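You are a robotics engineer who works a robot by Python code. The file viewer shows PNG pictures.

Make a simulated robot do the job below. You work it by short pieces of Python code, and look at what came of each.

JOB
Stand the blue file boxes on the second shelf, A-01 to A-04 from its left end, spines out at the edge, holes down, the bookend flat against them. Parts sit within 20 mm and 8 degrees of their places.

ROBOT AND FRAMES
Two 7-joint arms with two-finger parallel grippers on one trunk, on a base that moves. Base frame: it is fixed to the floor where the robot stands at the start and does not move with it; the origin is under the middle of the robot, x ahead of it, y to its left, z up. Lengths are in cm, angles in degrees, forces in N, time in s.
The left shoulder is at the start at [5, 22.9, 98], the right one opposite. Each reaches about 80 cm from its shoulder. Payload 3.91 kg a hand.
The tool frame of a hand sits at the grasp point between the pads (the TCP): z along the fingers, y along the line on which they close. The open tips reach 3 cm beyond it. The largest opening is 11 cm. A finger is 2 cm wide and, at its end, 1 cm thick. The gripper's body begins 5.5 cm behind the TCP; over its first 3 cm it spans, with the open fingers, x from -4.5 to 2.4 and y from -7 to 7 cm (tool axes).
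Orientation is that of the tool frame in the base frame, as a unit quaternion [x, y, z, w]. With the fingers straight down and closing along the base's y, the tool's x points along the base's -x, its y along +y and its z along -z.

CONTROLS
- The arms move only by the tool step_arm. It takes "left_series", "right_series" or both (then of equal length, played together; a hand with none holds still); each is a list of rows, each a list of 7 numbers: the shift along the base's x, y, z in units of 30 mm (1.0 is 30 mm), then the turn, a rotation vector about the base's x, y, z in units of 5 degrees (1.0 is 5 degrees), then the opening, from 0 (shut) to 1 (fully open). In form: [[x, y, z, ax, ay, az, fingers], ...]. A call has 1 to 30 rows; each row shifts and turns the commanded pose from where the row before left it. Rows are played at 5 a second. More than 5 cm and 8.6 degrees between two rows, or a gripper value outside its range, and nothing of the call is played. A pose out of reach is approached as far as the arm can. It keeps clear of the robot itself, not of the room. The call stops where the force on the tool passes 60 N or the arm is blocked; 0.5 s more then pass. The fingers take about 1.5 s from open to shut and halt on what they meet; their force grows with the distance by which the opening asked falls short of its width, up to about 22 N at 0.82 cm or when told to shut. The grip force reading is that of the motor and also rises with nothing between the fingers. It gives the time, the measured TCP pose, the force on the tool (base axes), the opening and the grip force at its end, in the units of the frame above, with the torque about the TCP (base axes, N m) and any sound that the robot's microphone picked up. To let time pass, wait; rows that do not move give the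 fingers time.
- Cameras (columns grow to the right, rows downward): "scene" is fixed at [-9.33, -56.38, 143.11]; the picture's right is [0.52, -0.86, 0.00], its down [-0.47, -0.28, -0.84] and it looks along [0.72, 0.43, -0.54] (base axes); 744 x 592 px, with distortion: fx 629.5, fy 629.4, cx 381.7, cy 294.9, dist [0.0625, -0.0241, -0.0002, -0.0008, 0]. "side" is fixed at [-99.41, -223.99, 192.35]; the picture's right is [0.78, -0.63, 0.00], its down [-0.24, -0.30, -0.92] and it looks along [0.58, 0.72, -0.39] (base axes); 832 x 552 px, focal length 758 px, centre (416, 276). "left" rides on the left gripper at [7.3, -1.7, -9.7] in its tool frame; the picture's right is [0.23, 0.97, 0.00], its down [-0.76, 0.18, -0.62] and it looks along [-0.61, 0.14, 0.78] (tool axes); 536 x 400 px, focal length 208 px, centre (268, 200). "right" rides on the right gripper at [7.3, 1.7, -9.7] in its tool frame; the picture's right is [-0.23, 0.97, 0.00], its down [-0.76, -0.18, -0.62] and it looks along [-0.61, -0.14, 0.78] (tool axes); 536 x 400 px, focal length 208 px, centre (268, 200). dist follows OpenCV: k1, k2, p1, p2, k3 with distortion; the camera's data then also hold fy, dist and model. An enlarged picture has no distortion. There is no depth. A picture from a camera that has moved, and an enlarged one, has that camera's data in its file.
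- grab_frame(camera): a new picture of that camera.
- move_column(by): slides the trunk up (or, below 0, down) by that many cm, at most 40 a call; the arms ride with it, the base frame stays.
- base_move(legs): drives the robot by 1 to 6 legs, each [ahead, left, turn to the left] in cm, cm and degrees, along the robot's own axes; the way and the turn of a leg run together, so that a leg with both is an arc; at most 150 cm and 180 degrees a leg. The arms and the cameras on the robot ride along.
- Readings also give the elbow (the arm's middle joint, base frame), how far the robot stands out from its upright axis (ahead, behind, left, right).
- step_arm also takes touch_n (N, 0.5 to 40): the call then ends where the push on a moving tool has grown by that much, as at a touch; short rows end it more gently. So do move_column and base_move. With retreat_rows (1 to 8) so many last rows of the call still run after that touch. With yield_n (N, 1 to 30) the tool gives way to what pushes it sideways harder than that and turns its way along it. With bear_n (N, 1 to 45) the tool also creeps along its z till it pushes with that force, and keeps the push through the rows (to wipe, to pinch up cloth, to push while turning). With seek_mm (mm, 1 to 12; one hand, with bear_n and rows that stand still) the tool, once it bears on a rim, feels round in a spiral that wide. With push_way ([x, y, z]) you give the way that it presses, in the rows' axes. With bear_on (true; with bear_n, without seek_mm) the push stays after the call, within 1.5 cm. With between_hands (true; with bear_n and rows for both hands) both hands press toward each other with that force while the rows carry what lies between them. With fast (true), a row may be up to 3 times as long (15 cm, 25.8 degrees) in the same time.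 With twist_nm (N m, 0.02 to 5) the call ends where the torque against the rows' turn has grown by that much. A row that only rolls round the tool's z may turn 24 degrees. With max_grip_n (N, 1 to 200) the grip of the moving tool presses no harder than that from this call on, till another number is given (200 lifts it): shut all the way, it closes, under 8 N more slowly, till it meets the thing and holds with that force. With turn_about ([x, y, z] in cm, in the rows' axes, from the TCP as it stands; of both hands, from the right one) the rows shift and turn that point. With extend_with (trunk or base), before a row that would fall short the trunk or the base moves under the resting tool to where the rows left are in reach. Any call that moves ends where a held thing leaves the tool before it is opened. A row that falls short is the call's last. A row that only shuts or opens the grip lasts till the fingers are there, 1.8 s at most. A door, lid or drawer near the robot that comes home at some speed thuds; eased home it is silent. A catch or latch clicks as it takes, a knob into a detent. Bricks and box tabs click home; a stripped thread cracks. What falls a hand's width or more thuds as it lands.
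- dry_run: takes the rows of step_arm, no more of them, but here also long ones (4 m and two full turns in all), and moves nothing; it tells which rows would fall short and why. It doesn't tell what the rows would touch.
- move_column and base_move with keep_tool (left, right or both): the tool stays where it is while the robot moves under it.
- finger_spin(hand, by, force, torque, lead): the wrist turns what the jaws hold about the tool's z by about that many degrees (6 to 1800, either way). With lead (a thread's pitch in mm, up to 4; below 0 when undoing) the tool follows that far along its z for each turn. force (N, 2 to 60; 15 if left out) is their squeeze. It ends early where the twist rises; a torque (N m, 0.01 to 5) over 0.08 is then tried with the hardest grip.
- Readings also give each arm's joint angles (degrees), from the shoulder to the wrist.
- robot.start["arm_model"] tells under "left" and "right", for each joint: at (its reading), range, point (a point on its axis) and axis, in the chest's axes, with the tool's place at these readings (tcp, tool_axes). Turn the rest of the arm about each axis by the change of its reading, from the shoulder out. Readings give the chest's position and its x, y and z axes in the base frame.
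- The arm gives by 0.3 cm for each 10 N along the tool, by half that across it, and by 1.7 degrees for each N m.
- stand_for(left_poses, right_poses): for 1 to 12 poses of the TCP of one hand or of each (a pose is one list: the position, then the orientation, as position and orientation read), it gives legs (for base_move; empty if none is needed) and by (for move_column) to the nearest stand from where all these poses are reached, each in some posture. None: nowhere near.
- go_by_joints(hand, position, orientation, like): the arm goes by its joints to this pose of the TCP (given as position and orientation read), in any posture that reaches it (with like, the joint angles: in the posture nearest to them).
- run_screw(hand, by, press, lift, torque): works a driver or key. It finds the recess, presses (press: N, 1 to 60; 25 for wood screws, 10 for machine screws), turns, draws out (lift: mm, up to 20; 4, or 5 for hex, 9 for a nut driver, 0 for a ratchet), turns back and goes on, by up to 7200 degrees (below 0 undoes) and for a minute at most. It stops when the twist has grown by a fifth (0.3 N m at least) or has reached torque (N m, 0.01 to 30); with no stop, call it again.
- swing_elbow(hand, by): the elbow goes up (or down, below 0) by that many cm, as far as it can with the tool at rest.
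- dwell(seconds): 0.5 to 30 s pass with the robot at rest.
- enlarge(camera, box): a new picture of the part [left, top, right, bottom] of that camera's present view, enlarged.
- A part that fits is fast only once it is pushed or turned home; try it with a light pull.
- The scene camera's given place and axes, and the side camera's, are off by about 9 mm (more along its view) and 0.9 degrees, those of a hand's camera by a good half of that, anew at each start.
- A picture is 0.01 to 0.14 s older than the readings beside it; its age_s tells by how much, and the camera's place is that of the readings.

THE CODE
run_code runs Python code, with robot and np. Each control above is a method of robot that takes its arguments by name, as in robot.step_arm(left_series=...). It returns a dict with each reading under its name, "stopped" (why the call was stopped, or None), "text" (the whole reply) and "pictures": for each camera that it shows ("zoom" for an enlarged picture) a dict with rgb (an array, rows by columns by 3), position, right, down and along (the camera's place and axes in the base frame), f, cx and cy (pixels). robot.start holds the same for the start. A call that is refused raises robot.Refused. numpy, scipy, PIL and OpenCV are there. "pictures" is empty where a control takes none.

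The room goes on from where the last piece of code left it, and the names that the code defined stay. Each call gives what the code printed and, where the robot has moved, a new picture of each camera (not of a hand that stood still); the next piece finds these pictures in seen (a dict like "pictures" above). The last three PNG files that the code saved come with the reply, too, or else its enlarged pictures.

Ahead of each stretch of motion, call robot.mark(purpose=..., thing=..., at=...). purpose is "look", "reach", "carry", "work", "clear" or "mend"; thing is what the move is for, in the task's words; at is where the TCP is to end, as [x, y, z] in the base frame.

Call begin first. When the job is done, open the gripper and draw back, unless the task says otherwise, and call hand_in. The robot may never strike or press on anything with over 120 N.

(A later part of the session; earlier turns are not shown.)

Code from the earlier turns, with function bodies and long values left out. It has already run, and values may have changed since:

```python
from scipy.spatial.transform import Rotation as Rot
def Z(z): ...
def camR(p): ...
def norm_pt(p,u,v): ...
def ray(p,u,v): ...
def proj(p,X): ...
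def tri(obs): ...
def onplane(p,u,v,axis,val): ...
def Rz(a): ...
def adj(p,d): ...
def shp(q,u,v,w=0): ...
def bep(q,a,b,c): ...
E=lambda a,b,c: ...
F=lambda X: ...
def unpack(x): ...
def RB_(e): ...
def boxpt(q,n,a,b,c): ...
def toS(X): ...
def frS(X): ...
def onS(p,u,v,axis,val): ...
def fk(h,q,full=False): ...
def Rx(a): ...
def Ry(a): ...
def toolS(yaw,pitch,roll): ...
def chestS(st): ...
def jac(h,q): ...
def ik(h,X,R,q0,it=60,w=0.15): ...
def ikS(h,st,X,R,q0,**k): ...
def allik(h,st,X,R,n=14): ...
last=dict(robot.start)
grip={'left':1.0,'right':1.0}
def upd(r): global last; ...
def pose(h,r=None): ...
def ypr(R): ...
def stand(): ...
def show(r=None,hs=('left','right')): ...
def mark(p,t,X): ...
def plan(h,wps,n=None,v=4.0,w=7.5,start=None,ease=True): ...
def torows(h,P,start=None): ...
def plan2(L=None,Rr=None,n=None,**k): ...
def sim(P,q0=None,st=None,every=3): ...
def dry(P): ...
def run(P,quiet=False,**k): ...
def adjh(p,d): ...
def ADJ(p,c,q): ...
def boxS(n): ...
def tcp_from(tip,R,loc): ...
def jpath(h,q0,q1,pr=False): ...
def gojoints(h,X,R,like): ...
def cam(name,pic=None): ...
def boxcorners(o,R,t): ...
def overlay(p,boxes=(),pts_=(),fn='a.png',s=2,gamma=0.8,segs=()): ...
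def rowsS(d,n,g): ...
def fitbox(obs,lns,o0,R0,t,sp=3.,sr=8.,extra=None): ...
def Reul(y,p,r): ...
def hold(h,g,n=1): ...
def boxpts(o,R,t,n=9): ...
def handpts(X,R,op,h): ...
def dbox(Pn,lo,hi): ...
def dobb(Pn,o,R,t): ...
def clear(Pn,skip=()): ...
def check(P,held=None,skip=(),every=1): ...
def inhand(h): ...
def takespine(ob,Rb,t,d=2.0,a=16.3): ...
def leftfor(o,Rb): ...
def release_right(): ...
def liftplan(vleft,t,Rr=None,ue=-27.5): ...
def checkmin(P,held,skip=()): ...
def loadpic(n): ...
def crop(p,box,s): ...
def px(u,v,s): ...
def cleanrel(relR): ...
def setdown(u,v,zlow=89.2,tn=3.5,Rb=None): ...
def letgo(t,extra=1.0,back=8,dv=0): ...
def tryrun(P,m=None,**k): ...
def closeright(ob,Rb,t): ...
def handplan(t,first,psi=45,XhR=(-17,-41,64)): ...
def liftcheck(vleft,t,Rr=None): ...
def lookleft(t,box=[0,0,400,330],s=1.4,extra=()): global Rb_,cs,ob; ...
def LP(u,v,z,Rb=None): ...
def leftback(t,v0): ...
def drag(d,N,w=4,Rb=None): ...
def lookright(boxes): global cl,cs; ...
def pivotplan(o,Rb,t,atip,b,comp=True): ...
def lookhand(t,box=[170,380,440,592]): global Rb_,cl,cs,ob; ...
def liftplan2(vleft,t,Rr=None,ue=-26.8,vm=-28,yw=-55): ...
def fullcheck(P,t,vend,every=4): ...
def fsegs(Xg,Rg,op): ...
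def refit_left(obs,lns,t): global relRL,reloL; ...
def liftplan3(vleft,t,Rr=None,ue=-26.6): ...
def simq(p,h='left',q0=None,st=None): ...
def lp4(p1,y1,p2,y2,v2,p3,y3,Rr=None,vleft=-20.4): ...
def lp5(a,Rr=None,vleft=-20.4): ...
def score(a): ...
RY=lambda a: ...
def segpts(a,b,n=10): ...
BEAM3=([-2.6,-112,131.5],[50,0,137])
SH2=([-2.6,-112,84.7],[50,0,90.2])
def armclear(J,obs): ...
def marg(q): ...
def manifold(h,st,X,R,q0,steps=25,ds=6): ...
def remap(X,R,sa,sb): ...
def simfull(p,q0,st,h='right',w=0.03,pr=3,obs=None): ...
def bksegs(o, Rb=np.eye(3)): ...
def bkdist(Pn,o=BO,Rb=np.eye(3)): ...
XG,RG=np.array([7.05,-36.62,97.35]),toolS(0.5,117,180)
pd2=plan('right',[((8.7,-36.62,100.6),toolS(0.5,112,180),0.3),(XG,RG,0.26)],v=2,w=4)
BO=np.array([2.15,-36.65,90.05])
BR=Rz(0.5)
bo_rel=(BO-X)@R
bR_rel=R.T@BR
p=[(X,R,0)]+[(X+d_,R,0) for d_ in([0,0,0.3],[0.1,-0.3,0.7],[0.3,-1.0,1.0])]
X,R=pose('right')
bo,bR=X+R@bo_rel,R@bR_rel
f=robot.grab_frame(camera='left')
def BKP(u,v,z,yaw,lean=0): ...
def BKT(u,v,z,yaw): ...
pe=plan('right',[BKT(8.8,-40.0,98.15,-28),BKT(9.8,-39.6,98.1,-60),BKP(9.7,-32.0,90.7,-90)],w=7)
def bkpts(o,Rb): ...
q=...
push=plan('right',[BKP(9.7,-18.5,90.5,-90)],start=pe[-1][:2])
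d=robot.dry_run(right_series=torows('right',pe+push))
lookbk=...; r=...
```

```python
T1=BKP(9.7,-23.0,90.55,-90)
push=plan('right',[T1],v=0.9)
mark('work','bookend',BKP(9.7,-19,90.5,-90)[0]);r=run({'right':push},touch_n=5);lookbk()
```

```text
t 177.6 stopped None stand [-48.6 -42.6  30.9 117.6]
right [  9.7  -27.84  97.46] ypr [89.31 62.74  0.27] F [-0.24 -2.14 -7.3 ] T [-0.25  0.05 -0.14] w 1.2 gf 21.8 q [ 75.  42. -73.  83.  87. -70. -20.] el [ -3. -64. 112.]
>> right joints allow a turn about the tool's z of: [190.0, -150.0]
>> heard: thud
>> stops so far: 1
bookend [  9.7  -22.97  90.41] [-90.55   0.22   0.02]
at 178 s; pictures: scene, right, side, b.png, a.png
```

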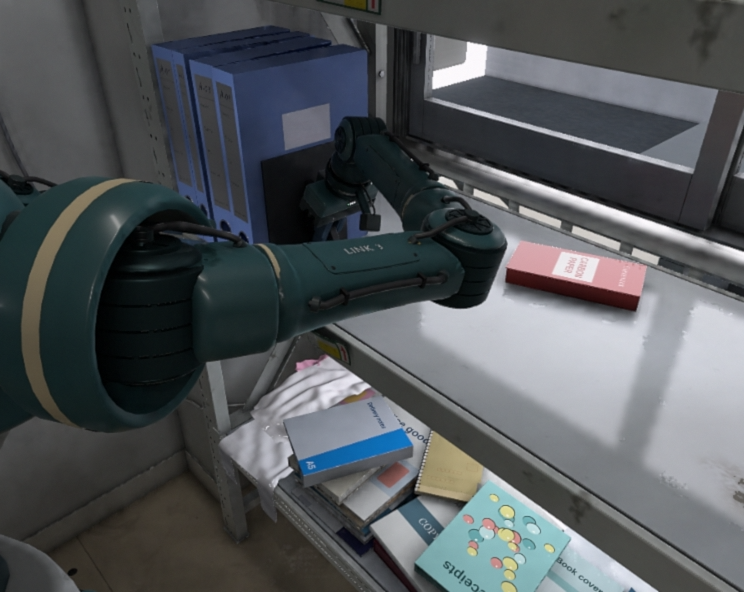

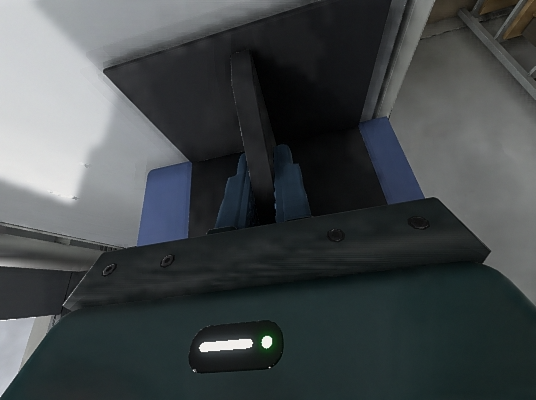

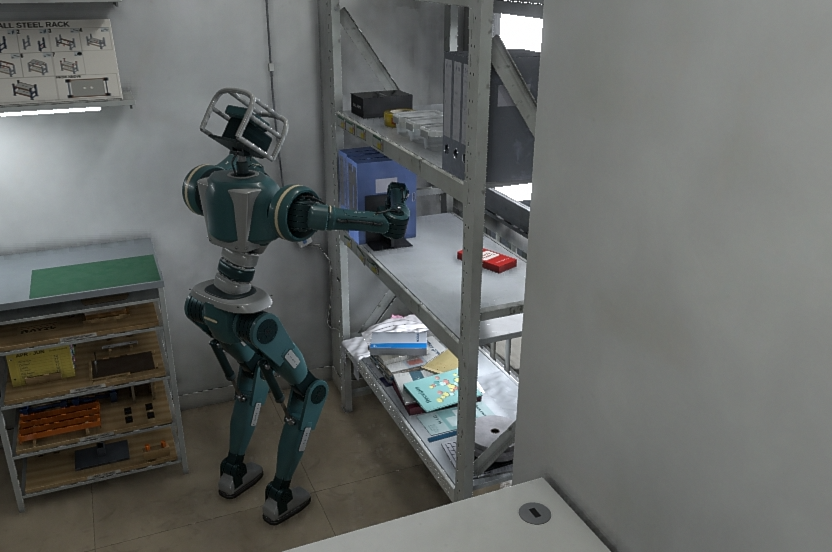

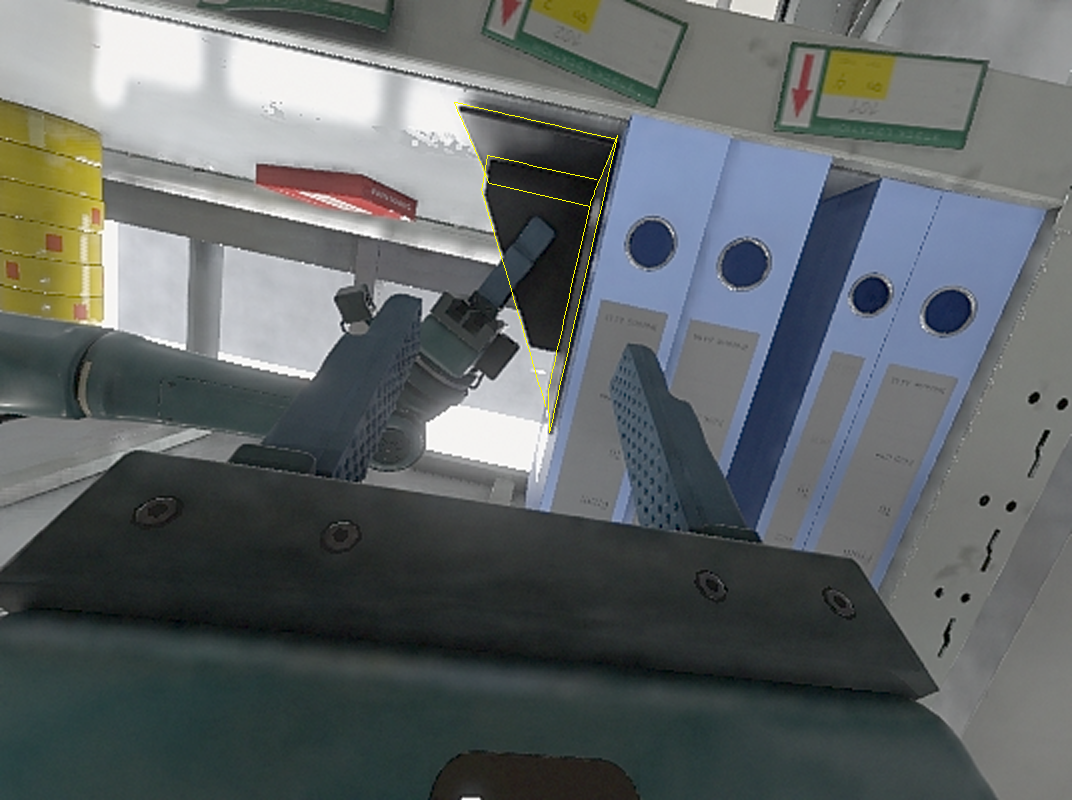

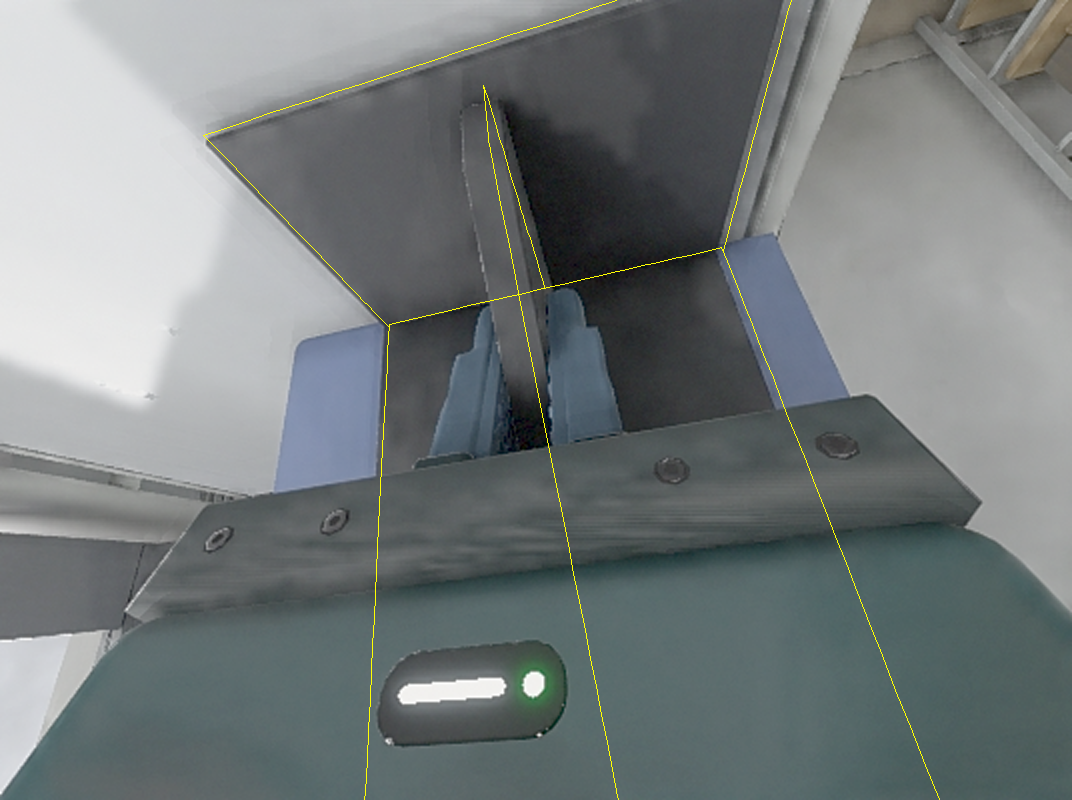

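```python
T2=BKP(9.7,-18.7,90.45,-89.6)
push=plan('right',[T2],v=0.45)
mark('work','bookend',T2[0]);r=run({'right':push},touch_n=3.5);lookbk()
ps=robot.enlarge(camera='scene',box=[130,10,400,225]);cs=cam('scene',Z(ps));overlay(cs,[],s=1.4,fn='c.png')
```

```text
t 180.3 stopped stopped in row 11 (right hand): the force on the tool changed by as much as was asked; the commanded pose now lies on the row's line, as far along as the tool got stand [-48.6 -42.6  30.9 117.6]
right [  9.77 -24.01  97.63] ypr [90.72 63.14  0.73] F [ 0.51 -1.1  -7.4 ] T [-0.05  0.03 -0.06] w 1.2 gf 22.2 q [ 76.  35. -73.  77.  86. -71. -21.] el [ -2. -60. 112.]
>> right joints allow a turn about the tool's z of: [190.0, -150.0]
>> heard: thud, thud, thud, thud
>> stops so far: 1
>> stopped in row 11 (right hand): the force on the tool changed by as much as was asked; the commanded pose now lies on the row's line, as far along as the tool got
bookend [  9.66 -19.19  90.54] [-89.55  -0.19  -0.19]
at 180 s; pictures: scene, right, side, b.png, a.png, c.png
```

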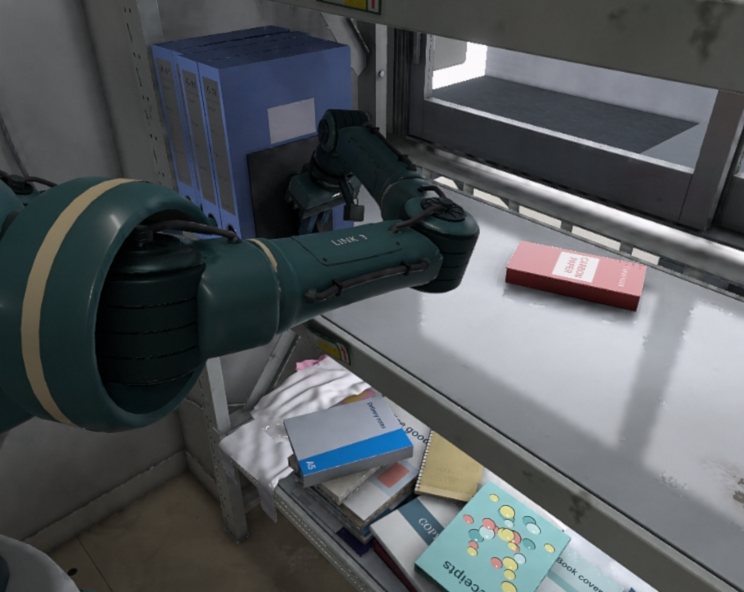

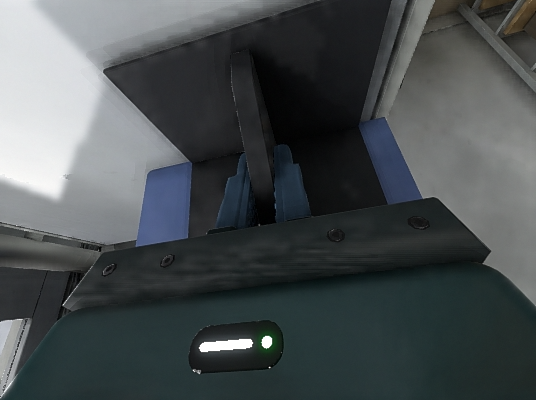

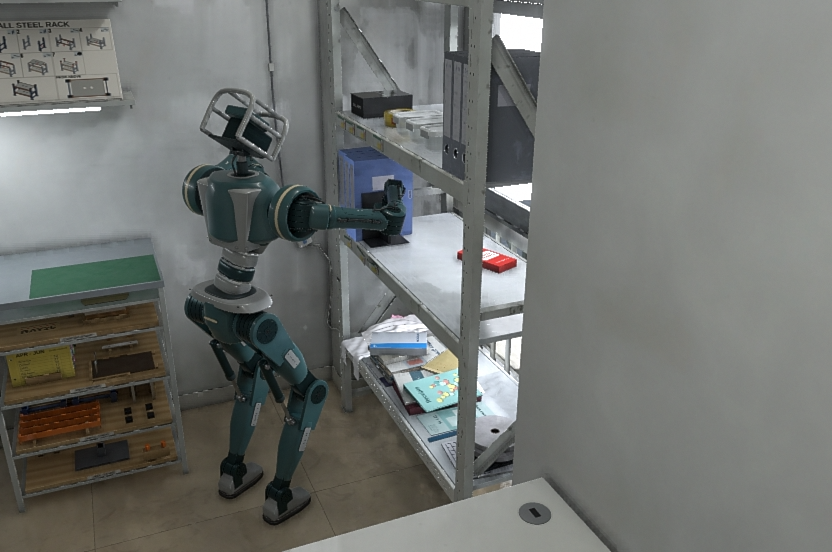

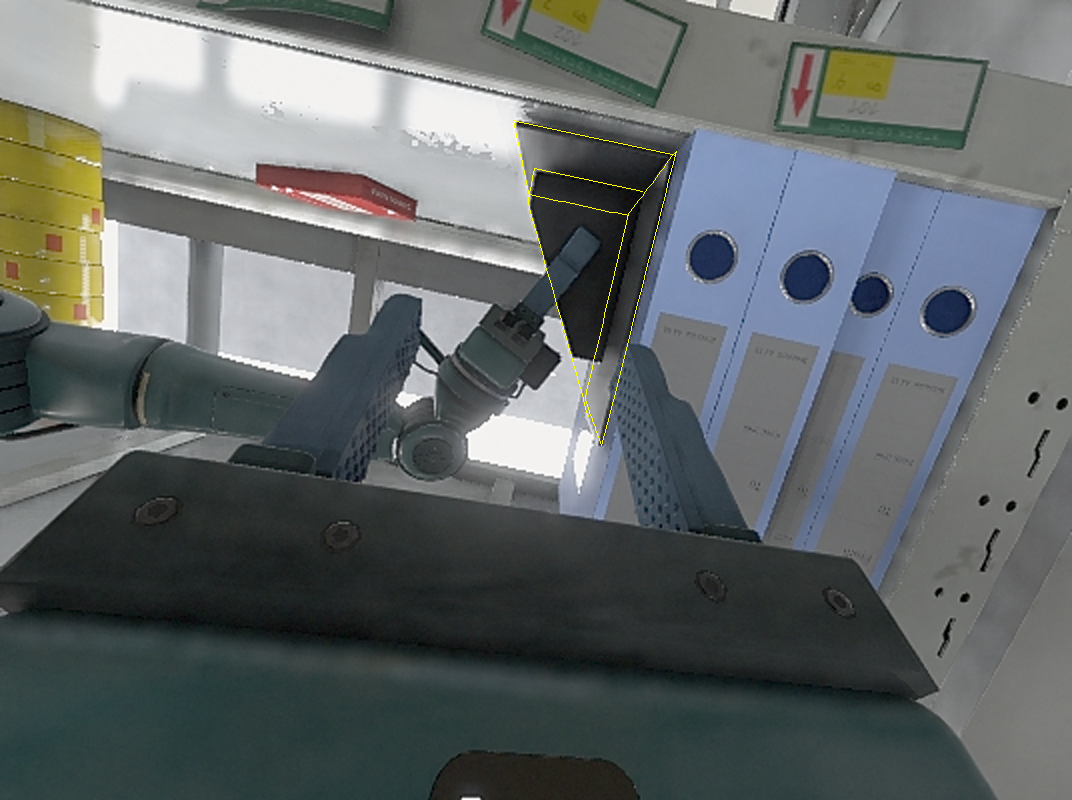

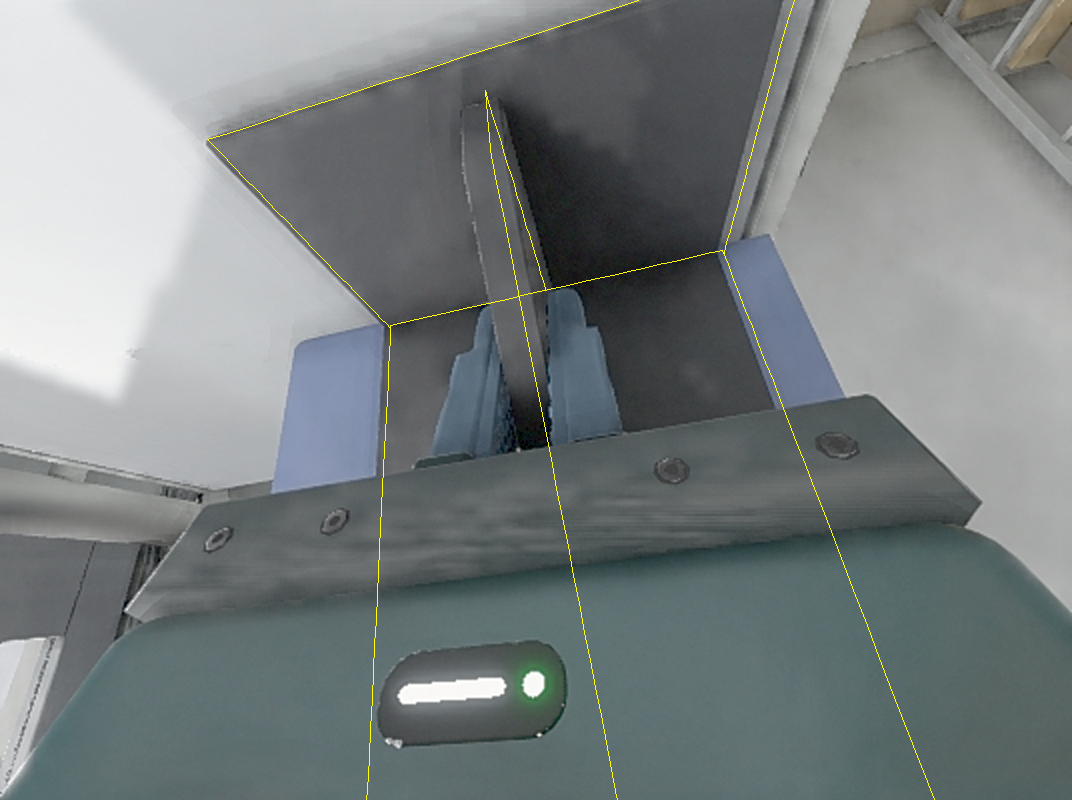

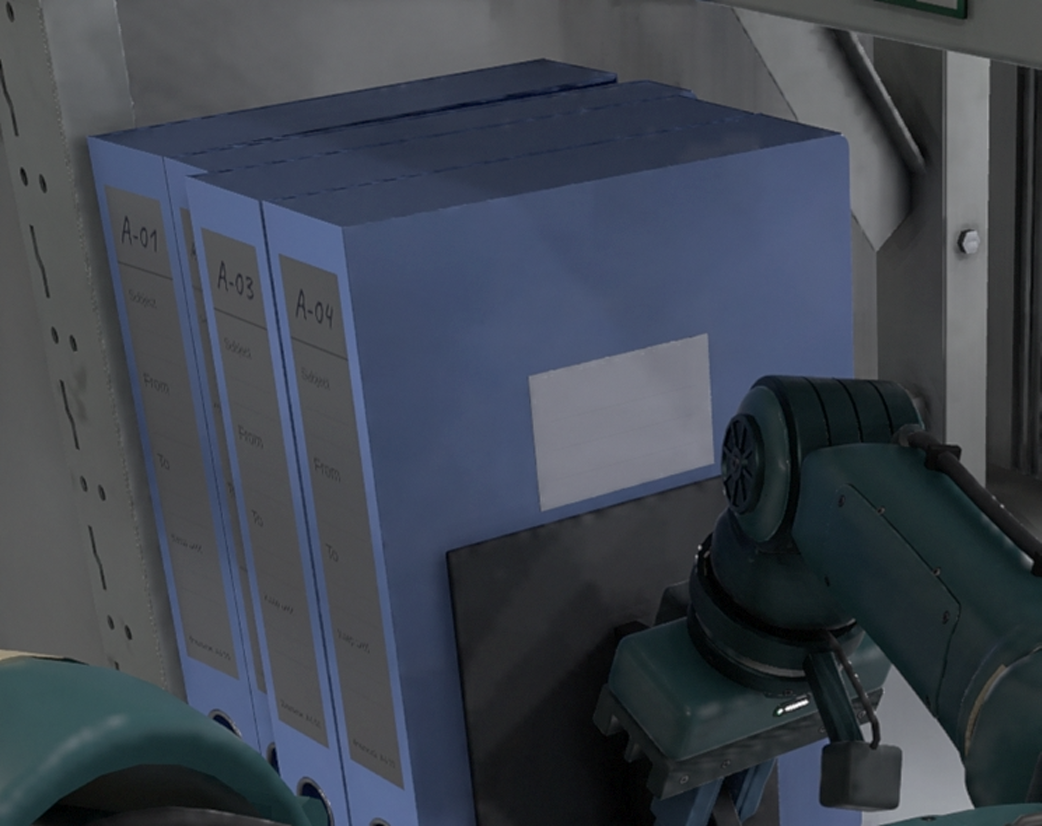

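```python
for n,(a,b) in dict(A1l=(88,137),A1r=(163,157),A3l=(187,177),A3r=(261,201),A4r=(343,227),A1far=(545,60),A1farr=(616,73),A2farl=(640,81),A2farr=(693,90),A4far=(843,134)).items():
    print(n,onS(cs,*px(a,b,1.4),2,121.85))
z=robot.enlarge(camera='left',box=[320,40,536,200]);c6=cam('left',Z(z));overlay(c6,s=2,gamma=0.8,segs=[((0,5,90.05),(0,-30,90.05)),((-1.0,5,90.05),(-1.0,-30,90.05))])
for n,(a,b) in dict(A4r=(694,130),A4l=(796,151),A3l=(896,171),A2l=(941,190),A1l=(1047,211)).items():
    print(n,onS(cL,*px(a,b,2),2,90.05))
```

```text
A1l [ -0.37   0.55 121.85]
A1r [  0.08  -4.77 121.85]
A3l [ -0.92  -8.49 121.85]
A3r [ -0.83 -13.78 121.85]
A4r [ -0.68 -19.16 121.85]
A1far [ 22.84   1.82 121.85]
A1farr [ 23.4   -2.87 121.85]
A2farl [ 23.08  -5.07 121.85]
A2farr [ 23.57  -8.23 121.85]
A4far [ 22.49 -19.43 121.85]
A4r [ -0.14 -18.91  90.05]
A4l [ -0.31 -13.2   90.05]
A3l [-0.55 -7.71 90.05]
A2l [ 0.46 -4.2  90.05]
A1l [ 0.17  1.74 90.05]
at 180 s; pictures: a.png
```

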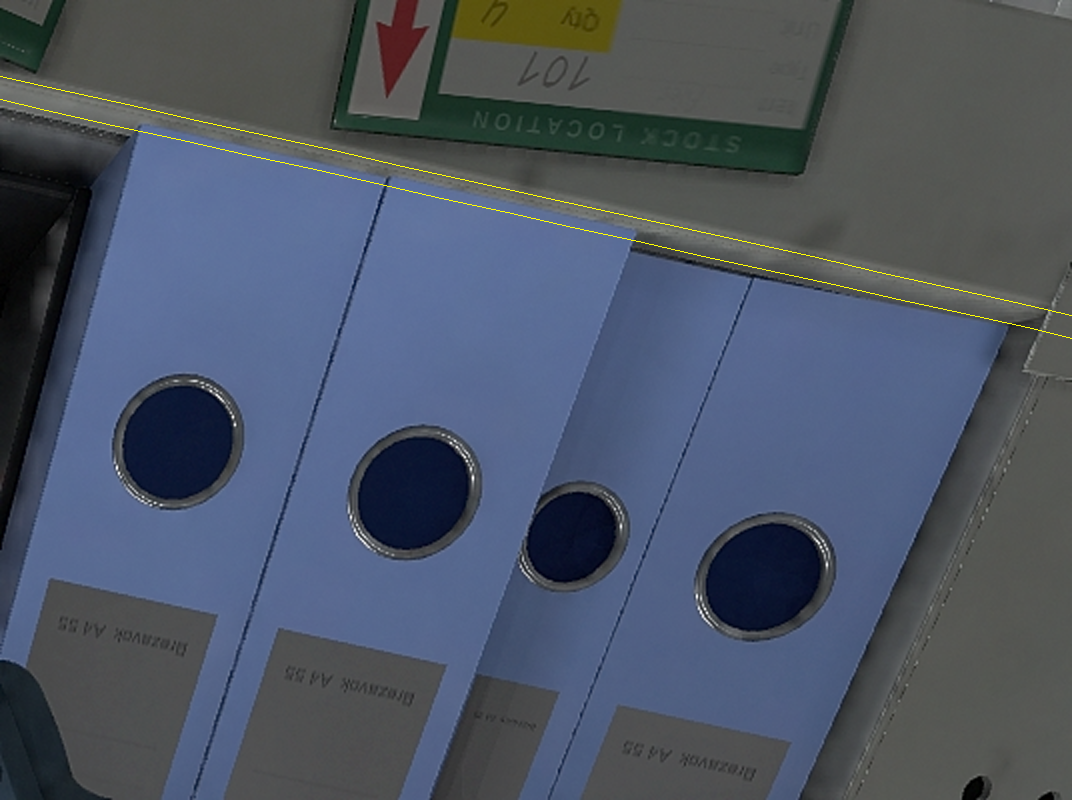

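```python
X,R=pose('right');T3_=BKP(9.7,-19.05,89.6,-89.7)
p=[(X+(T3_[0]-X)*s,T3_[1],0) for s in np.linspace(0,1,8)[1:]]
mark('carry','bookend',BKP(9.7,-19.05,90.05,-89.7)[0]);r=run({'right':p},touch_n=5.5);lookbk()
```

```text
t 182.2 stopped stopped in row 7 (right hand): the force on the tool changed by as much as was asked; the commanded pose now lies on the row's line, as far along as the tool got stand [-48.6 -42.6  30.9 117.6]
right [  9.83 -24.11  97.19] ypr [89.79 62.84  0.07] F [-0.95 -1.82 -5.2 ] T [-0.05  0.07 -0.05] w 1.2 gf 21.8 q [ 76.  35. -73.  77.  86. -70. -21.] el [ -2. -60. 112.]
>> right joints allow a turn about the tool's z of: [190.0, -150.0]
>> stops so far: 1
>> stopped in row 7 (right hand): the force on the tool changed by as much as was asked; the commanded pose now lies on the row's line, as far along as the tool got
bookend [  9.78 -19.25  90.13] [-89.88   0.11   0.11]
at 182 s; pictures: scene, right, side, b.png, a.png
```

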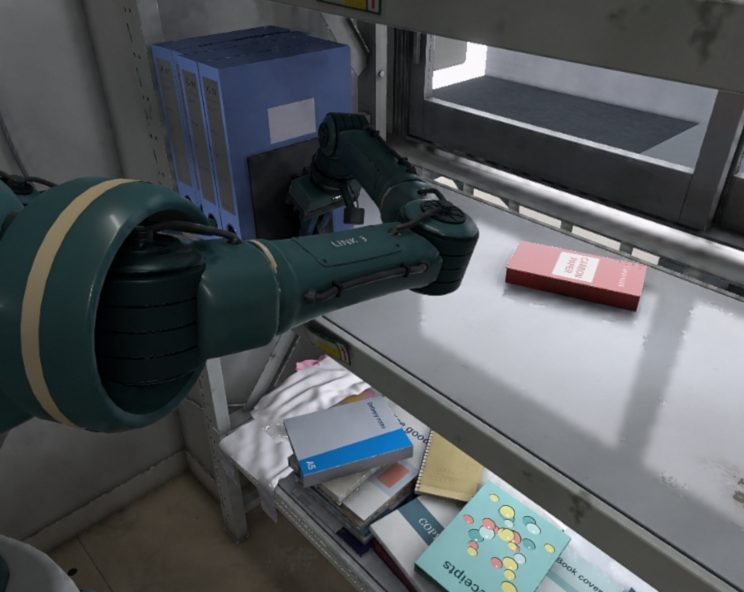

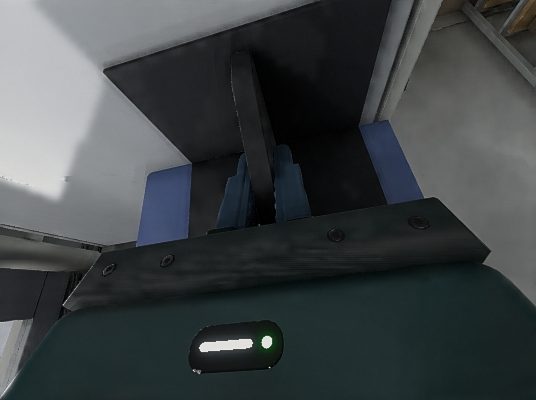

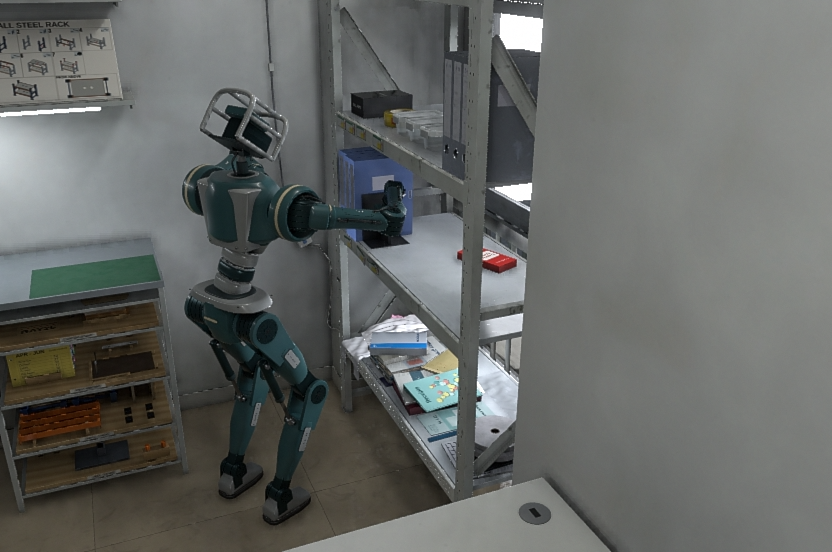

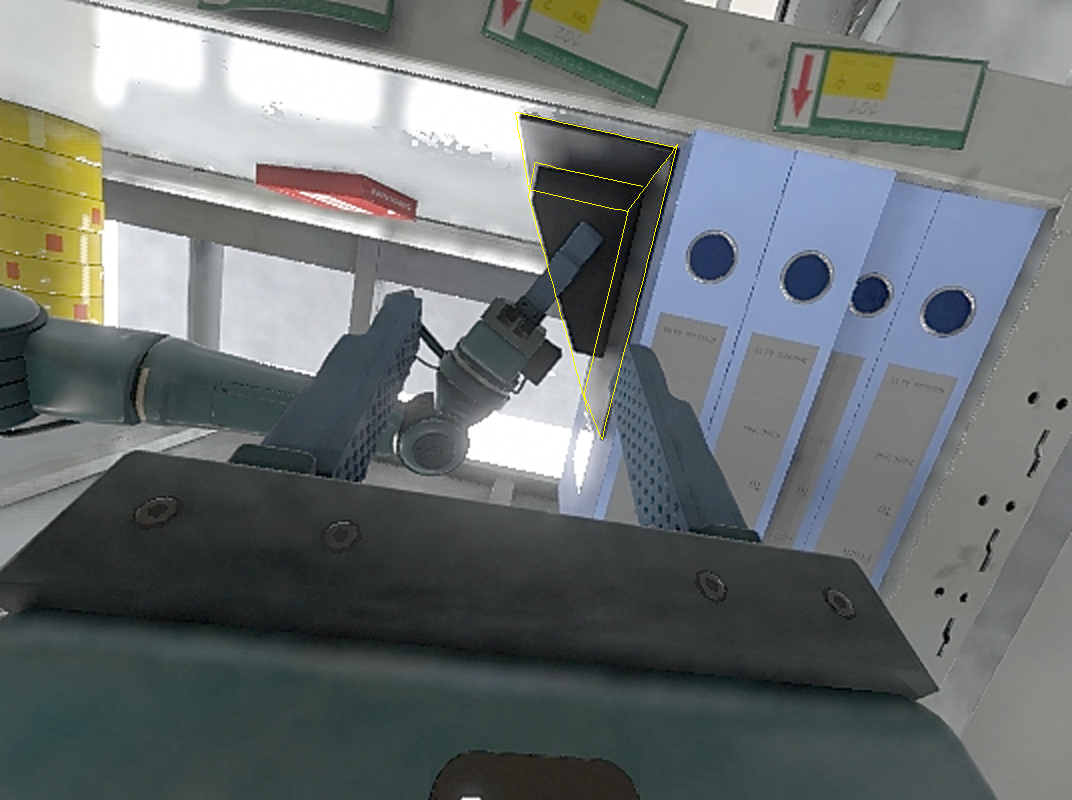

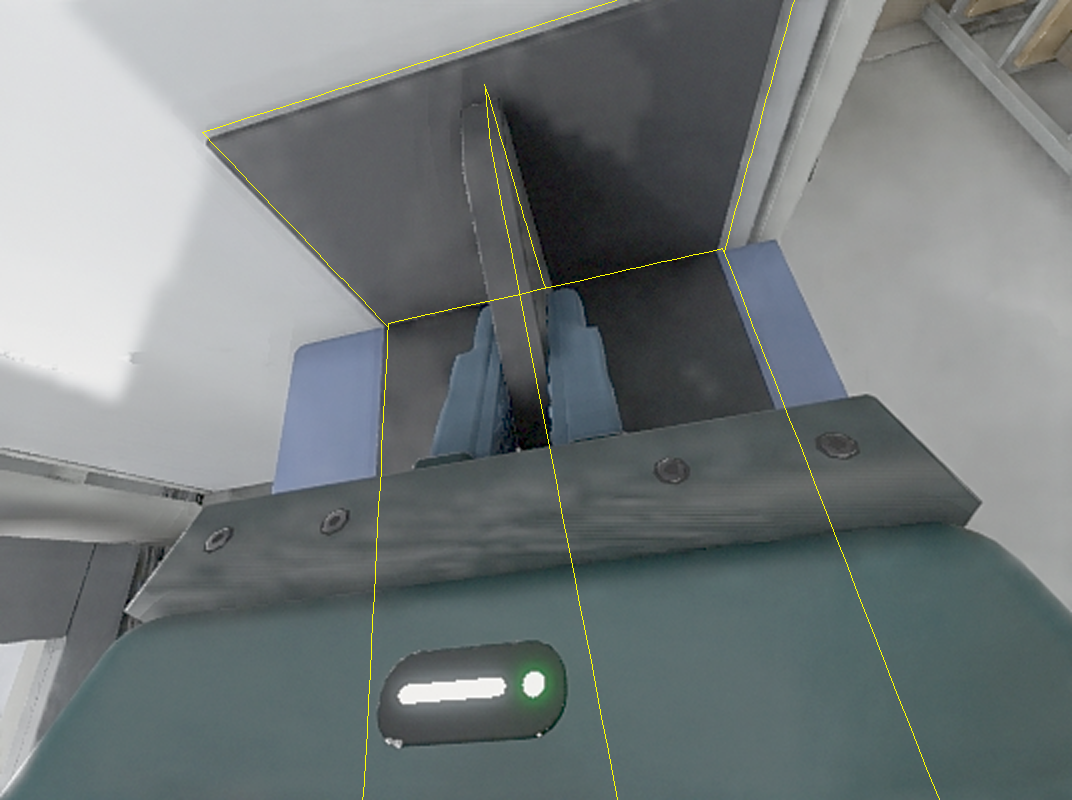

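```python
X,R=pose('right');g=0.33;zb=R[:,2]
pr=[(X,R,g)]*2+[(X-zb*s,R,g) for s in(0.8,2.6,5)]
grip['right']=g
XO,RO=np.array([-6,-52,102.]),toolS(-75,108,180)
pr+=plan('right',[((9.3,-31,103.3),R,0.45),((4,-42,103.5),toolS(-85,113,180),0.7),(XO,RO,0.8)],start=pr[-1][:2],v=3.8)
XS,RSp=np.array([-5.6,-13.65,99.6]),toolS(0,10,0)
pl=plan('left',[((-10,-16,101),toolS(-3,15,0),0.45),(XS,RSp,0.42)],n=len(pr)-5)
XL0,RL0=pose('left');pl=[(XL0,RL0,grip['left'])]*5+pl
print([bkdist(handpts(x,r_,g_*11,'right'),bo,bR) for x,r_,g_ in pr])
simfull(pr,last['right_joint angles'],stand(),obs=dict(b3=BEAM3,s2=SH2,row=([-0.8,-19.5,90],[24,2,122])))
simfull(pl,last['left_joint angles'],stand(),h='left',obs=dict(b3=BEAM3,s2=SH2),pr=4)
P={'left':pl,'right':pr}
d=robot.dry_run(**{h+'_series':torows(h,p) for h,p in P.items()});print(len(pr),d['text'])
```

```text
[(np.float64(2.3), 0.2), (np.float64(2.3), 0.2), (np.float64(2.6), 0.9), (np.float64(3.5), 1.6), (np.float64(4.5), 1.6), (np.float64(6.2), 2.3), (np.float64(9.4), 4.9), (np.float64(12.7), 7.5), (np.float64(15.8), 10.1), (np.float64(18.8), 12.7), (np.float64(21.2), 15.2), (np.float64(23.4), 17.6), (np.float64(25.4), 20.1), (np.float64(27.2), 22.8), (np.float64(28.1), 24.2)]
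2 [  9.8 -24.5  97.9] [ 76.  35. -72.  77.  86. -71. -20.] e0.00 el [ -2. -61. 112.] {'b3': 12.4, 's2': 15.4, 'row': 6.8}
5 [  9.7 -28.  102.4] [ 79.  41. -70.  83.  89. -76. -20.] e0.00 el [ -2. -64. 114.] {'b3': 7.9, 's2': 17.9, 'row': 10.4}
8 [  6.6 -37.8 103.5] [ 77.  59. -67. 100.  94. -80. -22.] e0.00 el [ -5. -73. 114.] {'b3': 6.5, 's2': 18.7, 'row': 19.6}
11 [  0.7 -46.2 103.2] [ 74.  76. -65. 117. 100. -81. -27.] e0.00 el [ -9. -80. 116.] {'b3': 6.2, 's2': 21.0, 'row': 27.2}
14 [ -6. -52. 102.] [ 71.  91. -65. 132. 104. -79. -33.] e0.00 el [-15. -86. 118.] {'b3': 7.3, 's2': 20.4, 'row': 32.5}
3 [-14.3 -25.  103.9] [  96.   29. -109.  138.   13.  -67.   96.] e0.00 el [-39.   5. 120.] {'b3': 28.1, 's2': 26.5}
7 [-13.1 -20.5 102.7] [  90.   37. -110.  136.    2.  -61.   94.] e0.00 el [-43.   8. 117.] {'b3': 29.0, 's2': 24.5}
11 [ -9.4 -15.5 100.8] [  81.   42. -107.  126.  -12.  -52.   97.] e0.00 el [-45.   8. 113.] {'b3': 29.6, 's2': 20.0}
14 [ -5.6 -13.6  99.6] [  75.   39. -102.  116.  -19.  -49.   99.] e0.00 el [-44.   7. 111.] {'b3': 29.5, 's2': 15.8}
15 every row is in reach
at 182 s; pictures: scene, side
```

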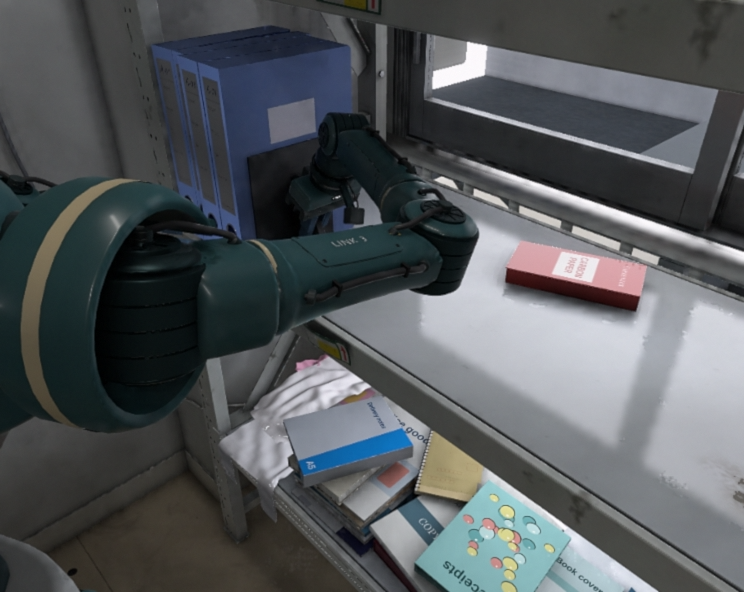

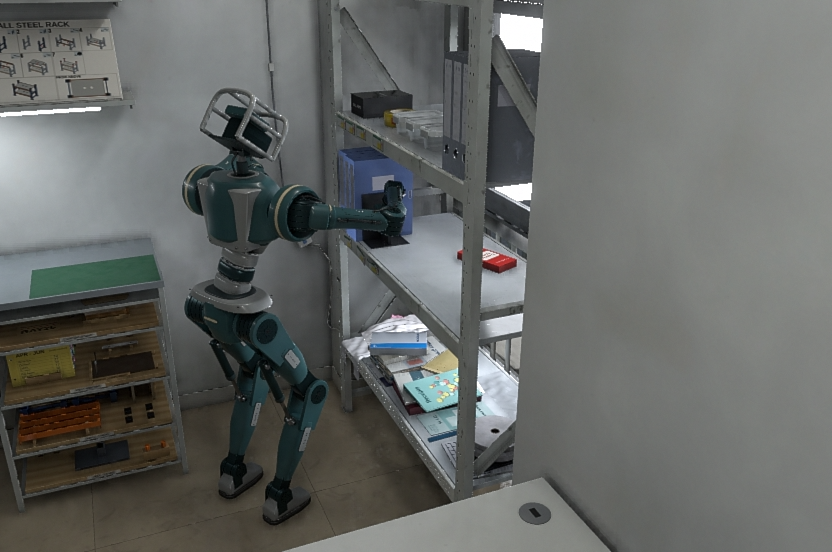

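```python
mark('clear','bookend',XO)
r=run({'right':pr[:1]})
if r['right_grip_width']>3:
    P={'left':pl[2:],'right':pr[2:]};r=run(P)
    ps=robot.enlarge(camera='scene',box=[130,10,430,300]);cs=cam('scene',Z(ps));overlay(cs,[],segs=bksegs(bo,bR),s=1.4,fn='c.png')
```

```text
t 183.0 stopped None stand [-48.7 -42.6  30.9 117.6]
right [  9.63 -23.94  97.23] ypr [90.07 62.77  0.18] F [-0.32  0.02  0.7 ] T [-0.01 -0.01  0.01] w 3.61 gf 0.0 q [ 76.  35. -73.  77.  86. -70. -21.] el [ -2. -60. 112.]
>> right joints allow a turn about the tool's z of: [190.0, -150.0]
>> stops so far: 1
t 186.2 stopped None stand [-48.6 -42.5  30.9 117.5]
left [ -5.61 -13.59  99.62] ypr [0.02 9.99 0.04] F [ 0.4   0.42 -0.3 ] T [ 0.    0.   -0.03] w 4.68 gf 0.0 q [  84.   37. -112.  116.  -20.  -52.  109.] el [-43.   7. 114.]
right [ -5.92 -52.1  101.88] ypr [104.31  72.27  -0.97] F [ 0.66  0.6  -0.2 ] T [-0.01 -0.02  0.01] w 8.77 gf 0.2 q [ 73.  91. -67. 132. 104. -79. -34.] el [-16. -86. 118.]
>> left joints allow a turn about the tool's z of: [310.0, -180.0]
>> right joints allow a turn about the tool's z of: [200.0, -130.0]
>> stops so far: 1
at 186 s; pictures: scene, right, left, side, c.png
```

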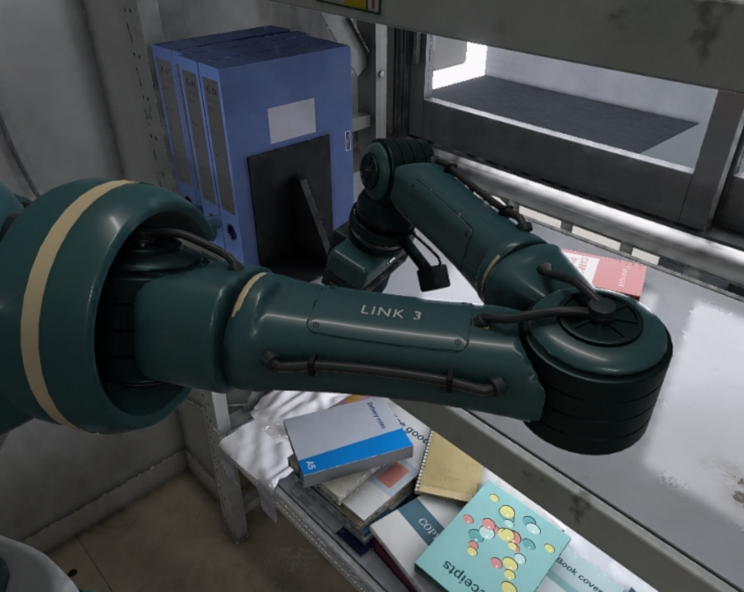

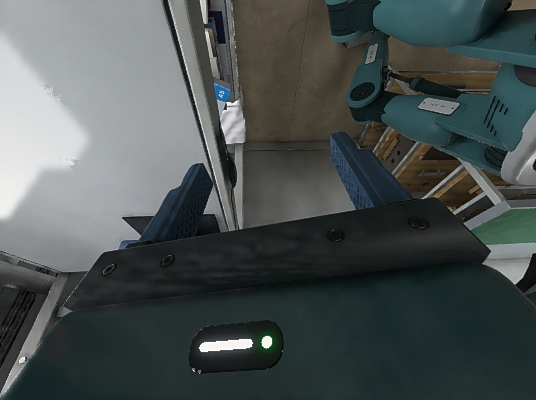

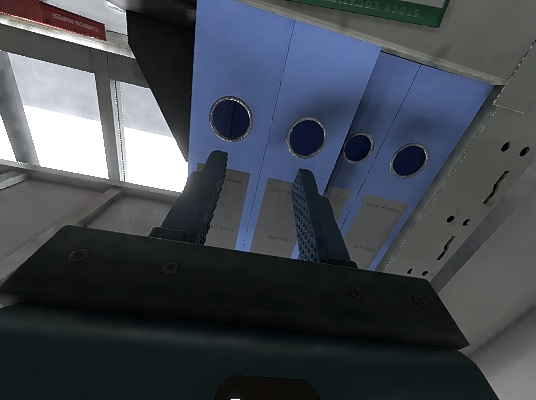

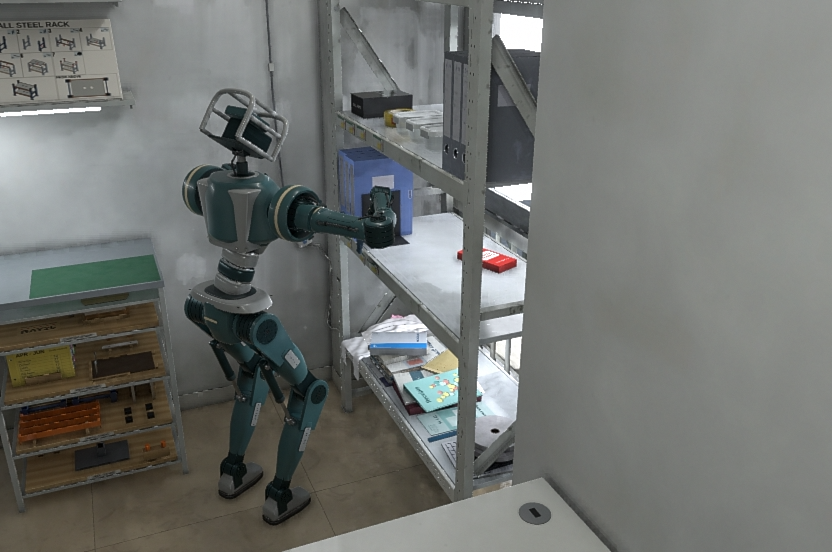

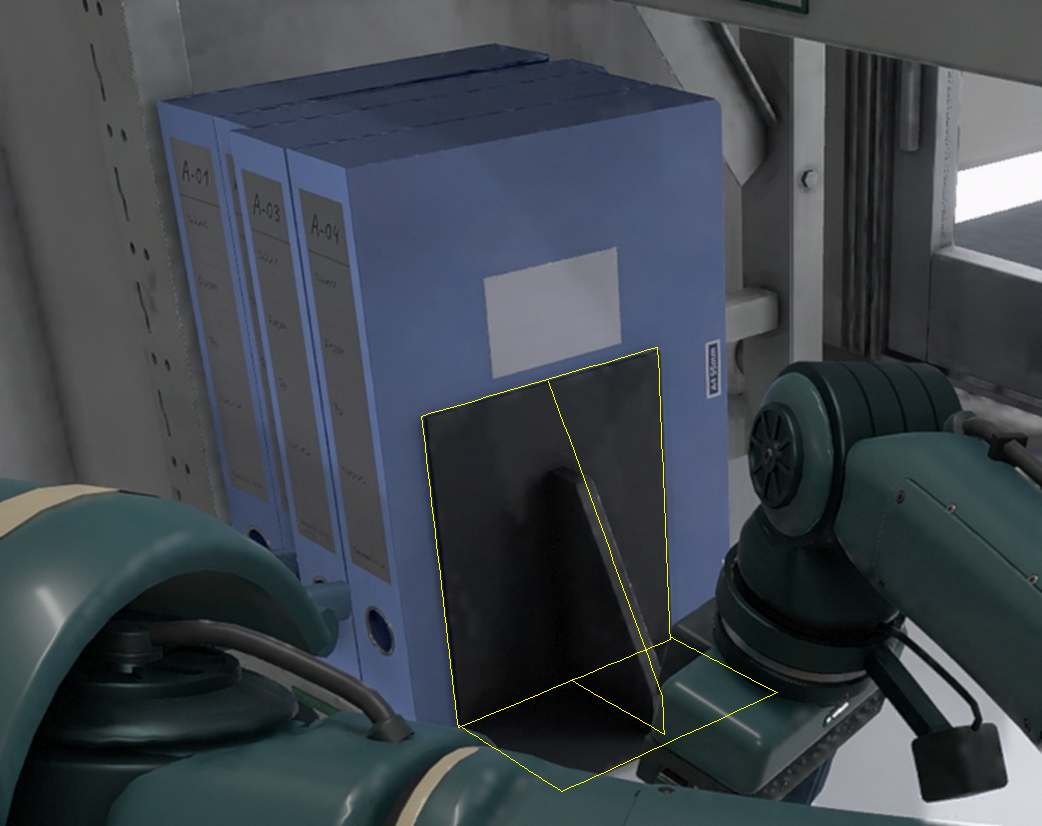

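```python
cL2=cam('left')
H1=dict(A4=(712,257),A3=(806.5,277),A2=(871,293.5),A1=(947,311));H2=dict(A4=(231,118),A3=(306.3,137),A2=(358,148),A1=(408.7,160))
for k in H1:
    X_,e=tri([(cL,*px(*H1[k],2)),(cL2,*H2[k])]);print(k,toS(X_),e)
for n,(a,b) in dict(A3r=(296,20),A3l=(381,46),A2l=(420,64),A1l=(494,86)).items(): print(n,onS(cL2,a,b,2,90.05))
```

```text
A4 [ -0.69 -16.27  96.28] [0.13, 0.13]
A3 [ -0.83 -10.8   96.31] [0.11, 0.11]
A2 [ 0.04 -6.3  96.32] [0.07, 0.07]
A1 [ 0.26 -1.48 96.34] [0.11, 0.11]
A3r [ -0.44 -13.46  90.05]
A3l [-0.62 -8.02 90.05]
A2l [ 0.5  -4.39 90.05]
A1l [ 0.22  1.47 90.05]
at 186 s; pictures: none, as the robot has not moved
```

```python
Xe=np.array([-3.08,-13.6,99.6]);X,R=pose('left')
p=[(X+(Xe-X)*s,RSp,0.42) for s in(0.25,0.5,0.65,0.77,0.87,0.95,1)]
mark('work','blue file boxes A-03 and A-04',Xe);r=run({'left':p},touch_n=8)
ps=robot.enlarge(camera='scene',box=[130,10,400,225]);cs=cam('scene',Z(ps));overlay(cs,[],s=1.4,fn='c.png')
```

```text
t 188.0 stopped None stand [-48.7 -42.7  30.9 117.4]
left [ -3.09 -13.62  99.48] ypr [-0.3   9.99  0.01] F [-1.66 -0.77  1.3 ] T [ 0.02 -0.01 -0.03] w 4.67 gf 0.1 q [  85.   33. -112.  111.  -19.  -50.  109.] el [-41.   7. 114.]
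>> left joints allow a turn about the tool's z of: [320.0, -180.0]
>> stops so far: 1
at 188 s; pictures: scene, left, side, c.png
```

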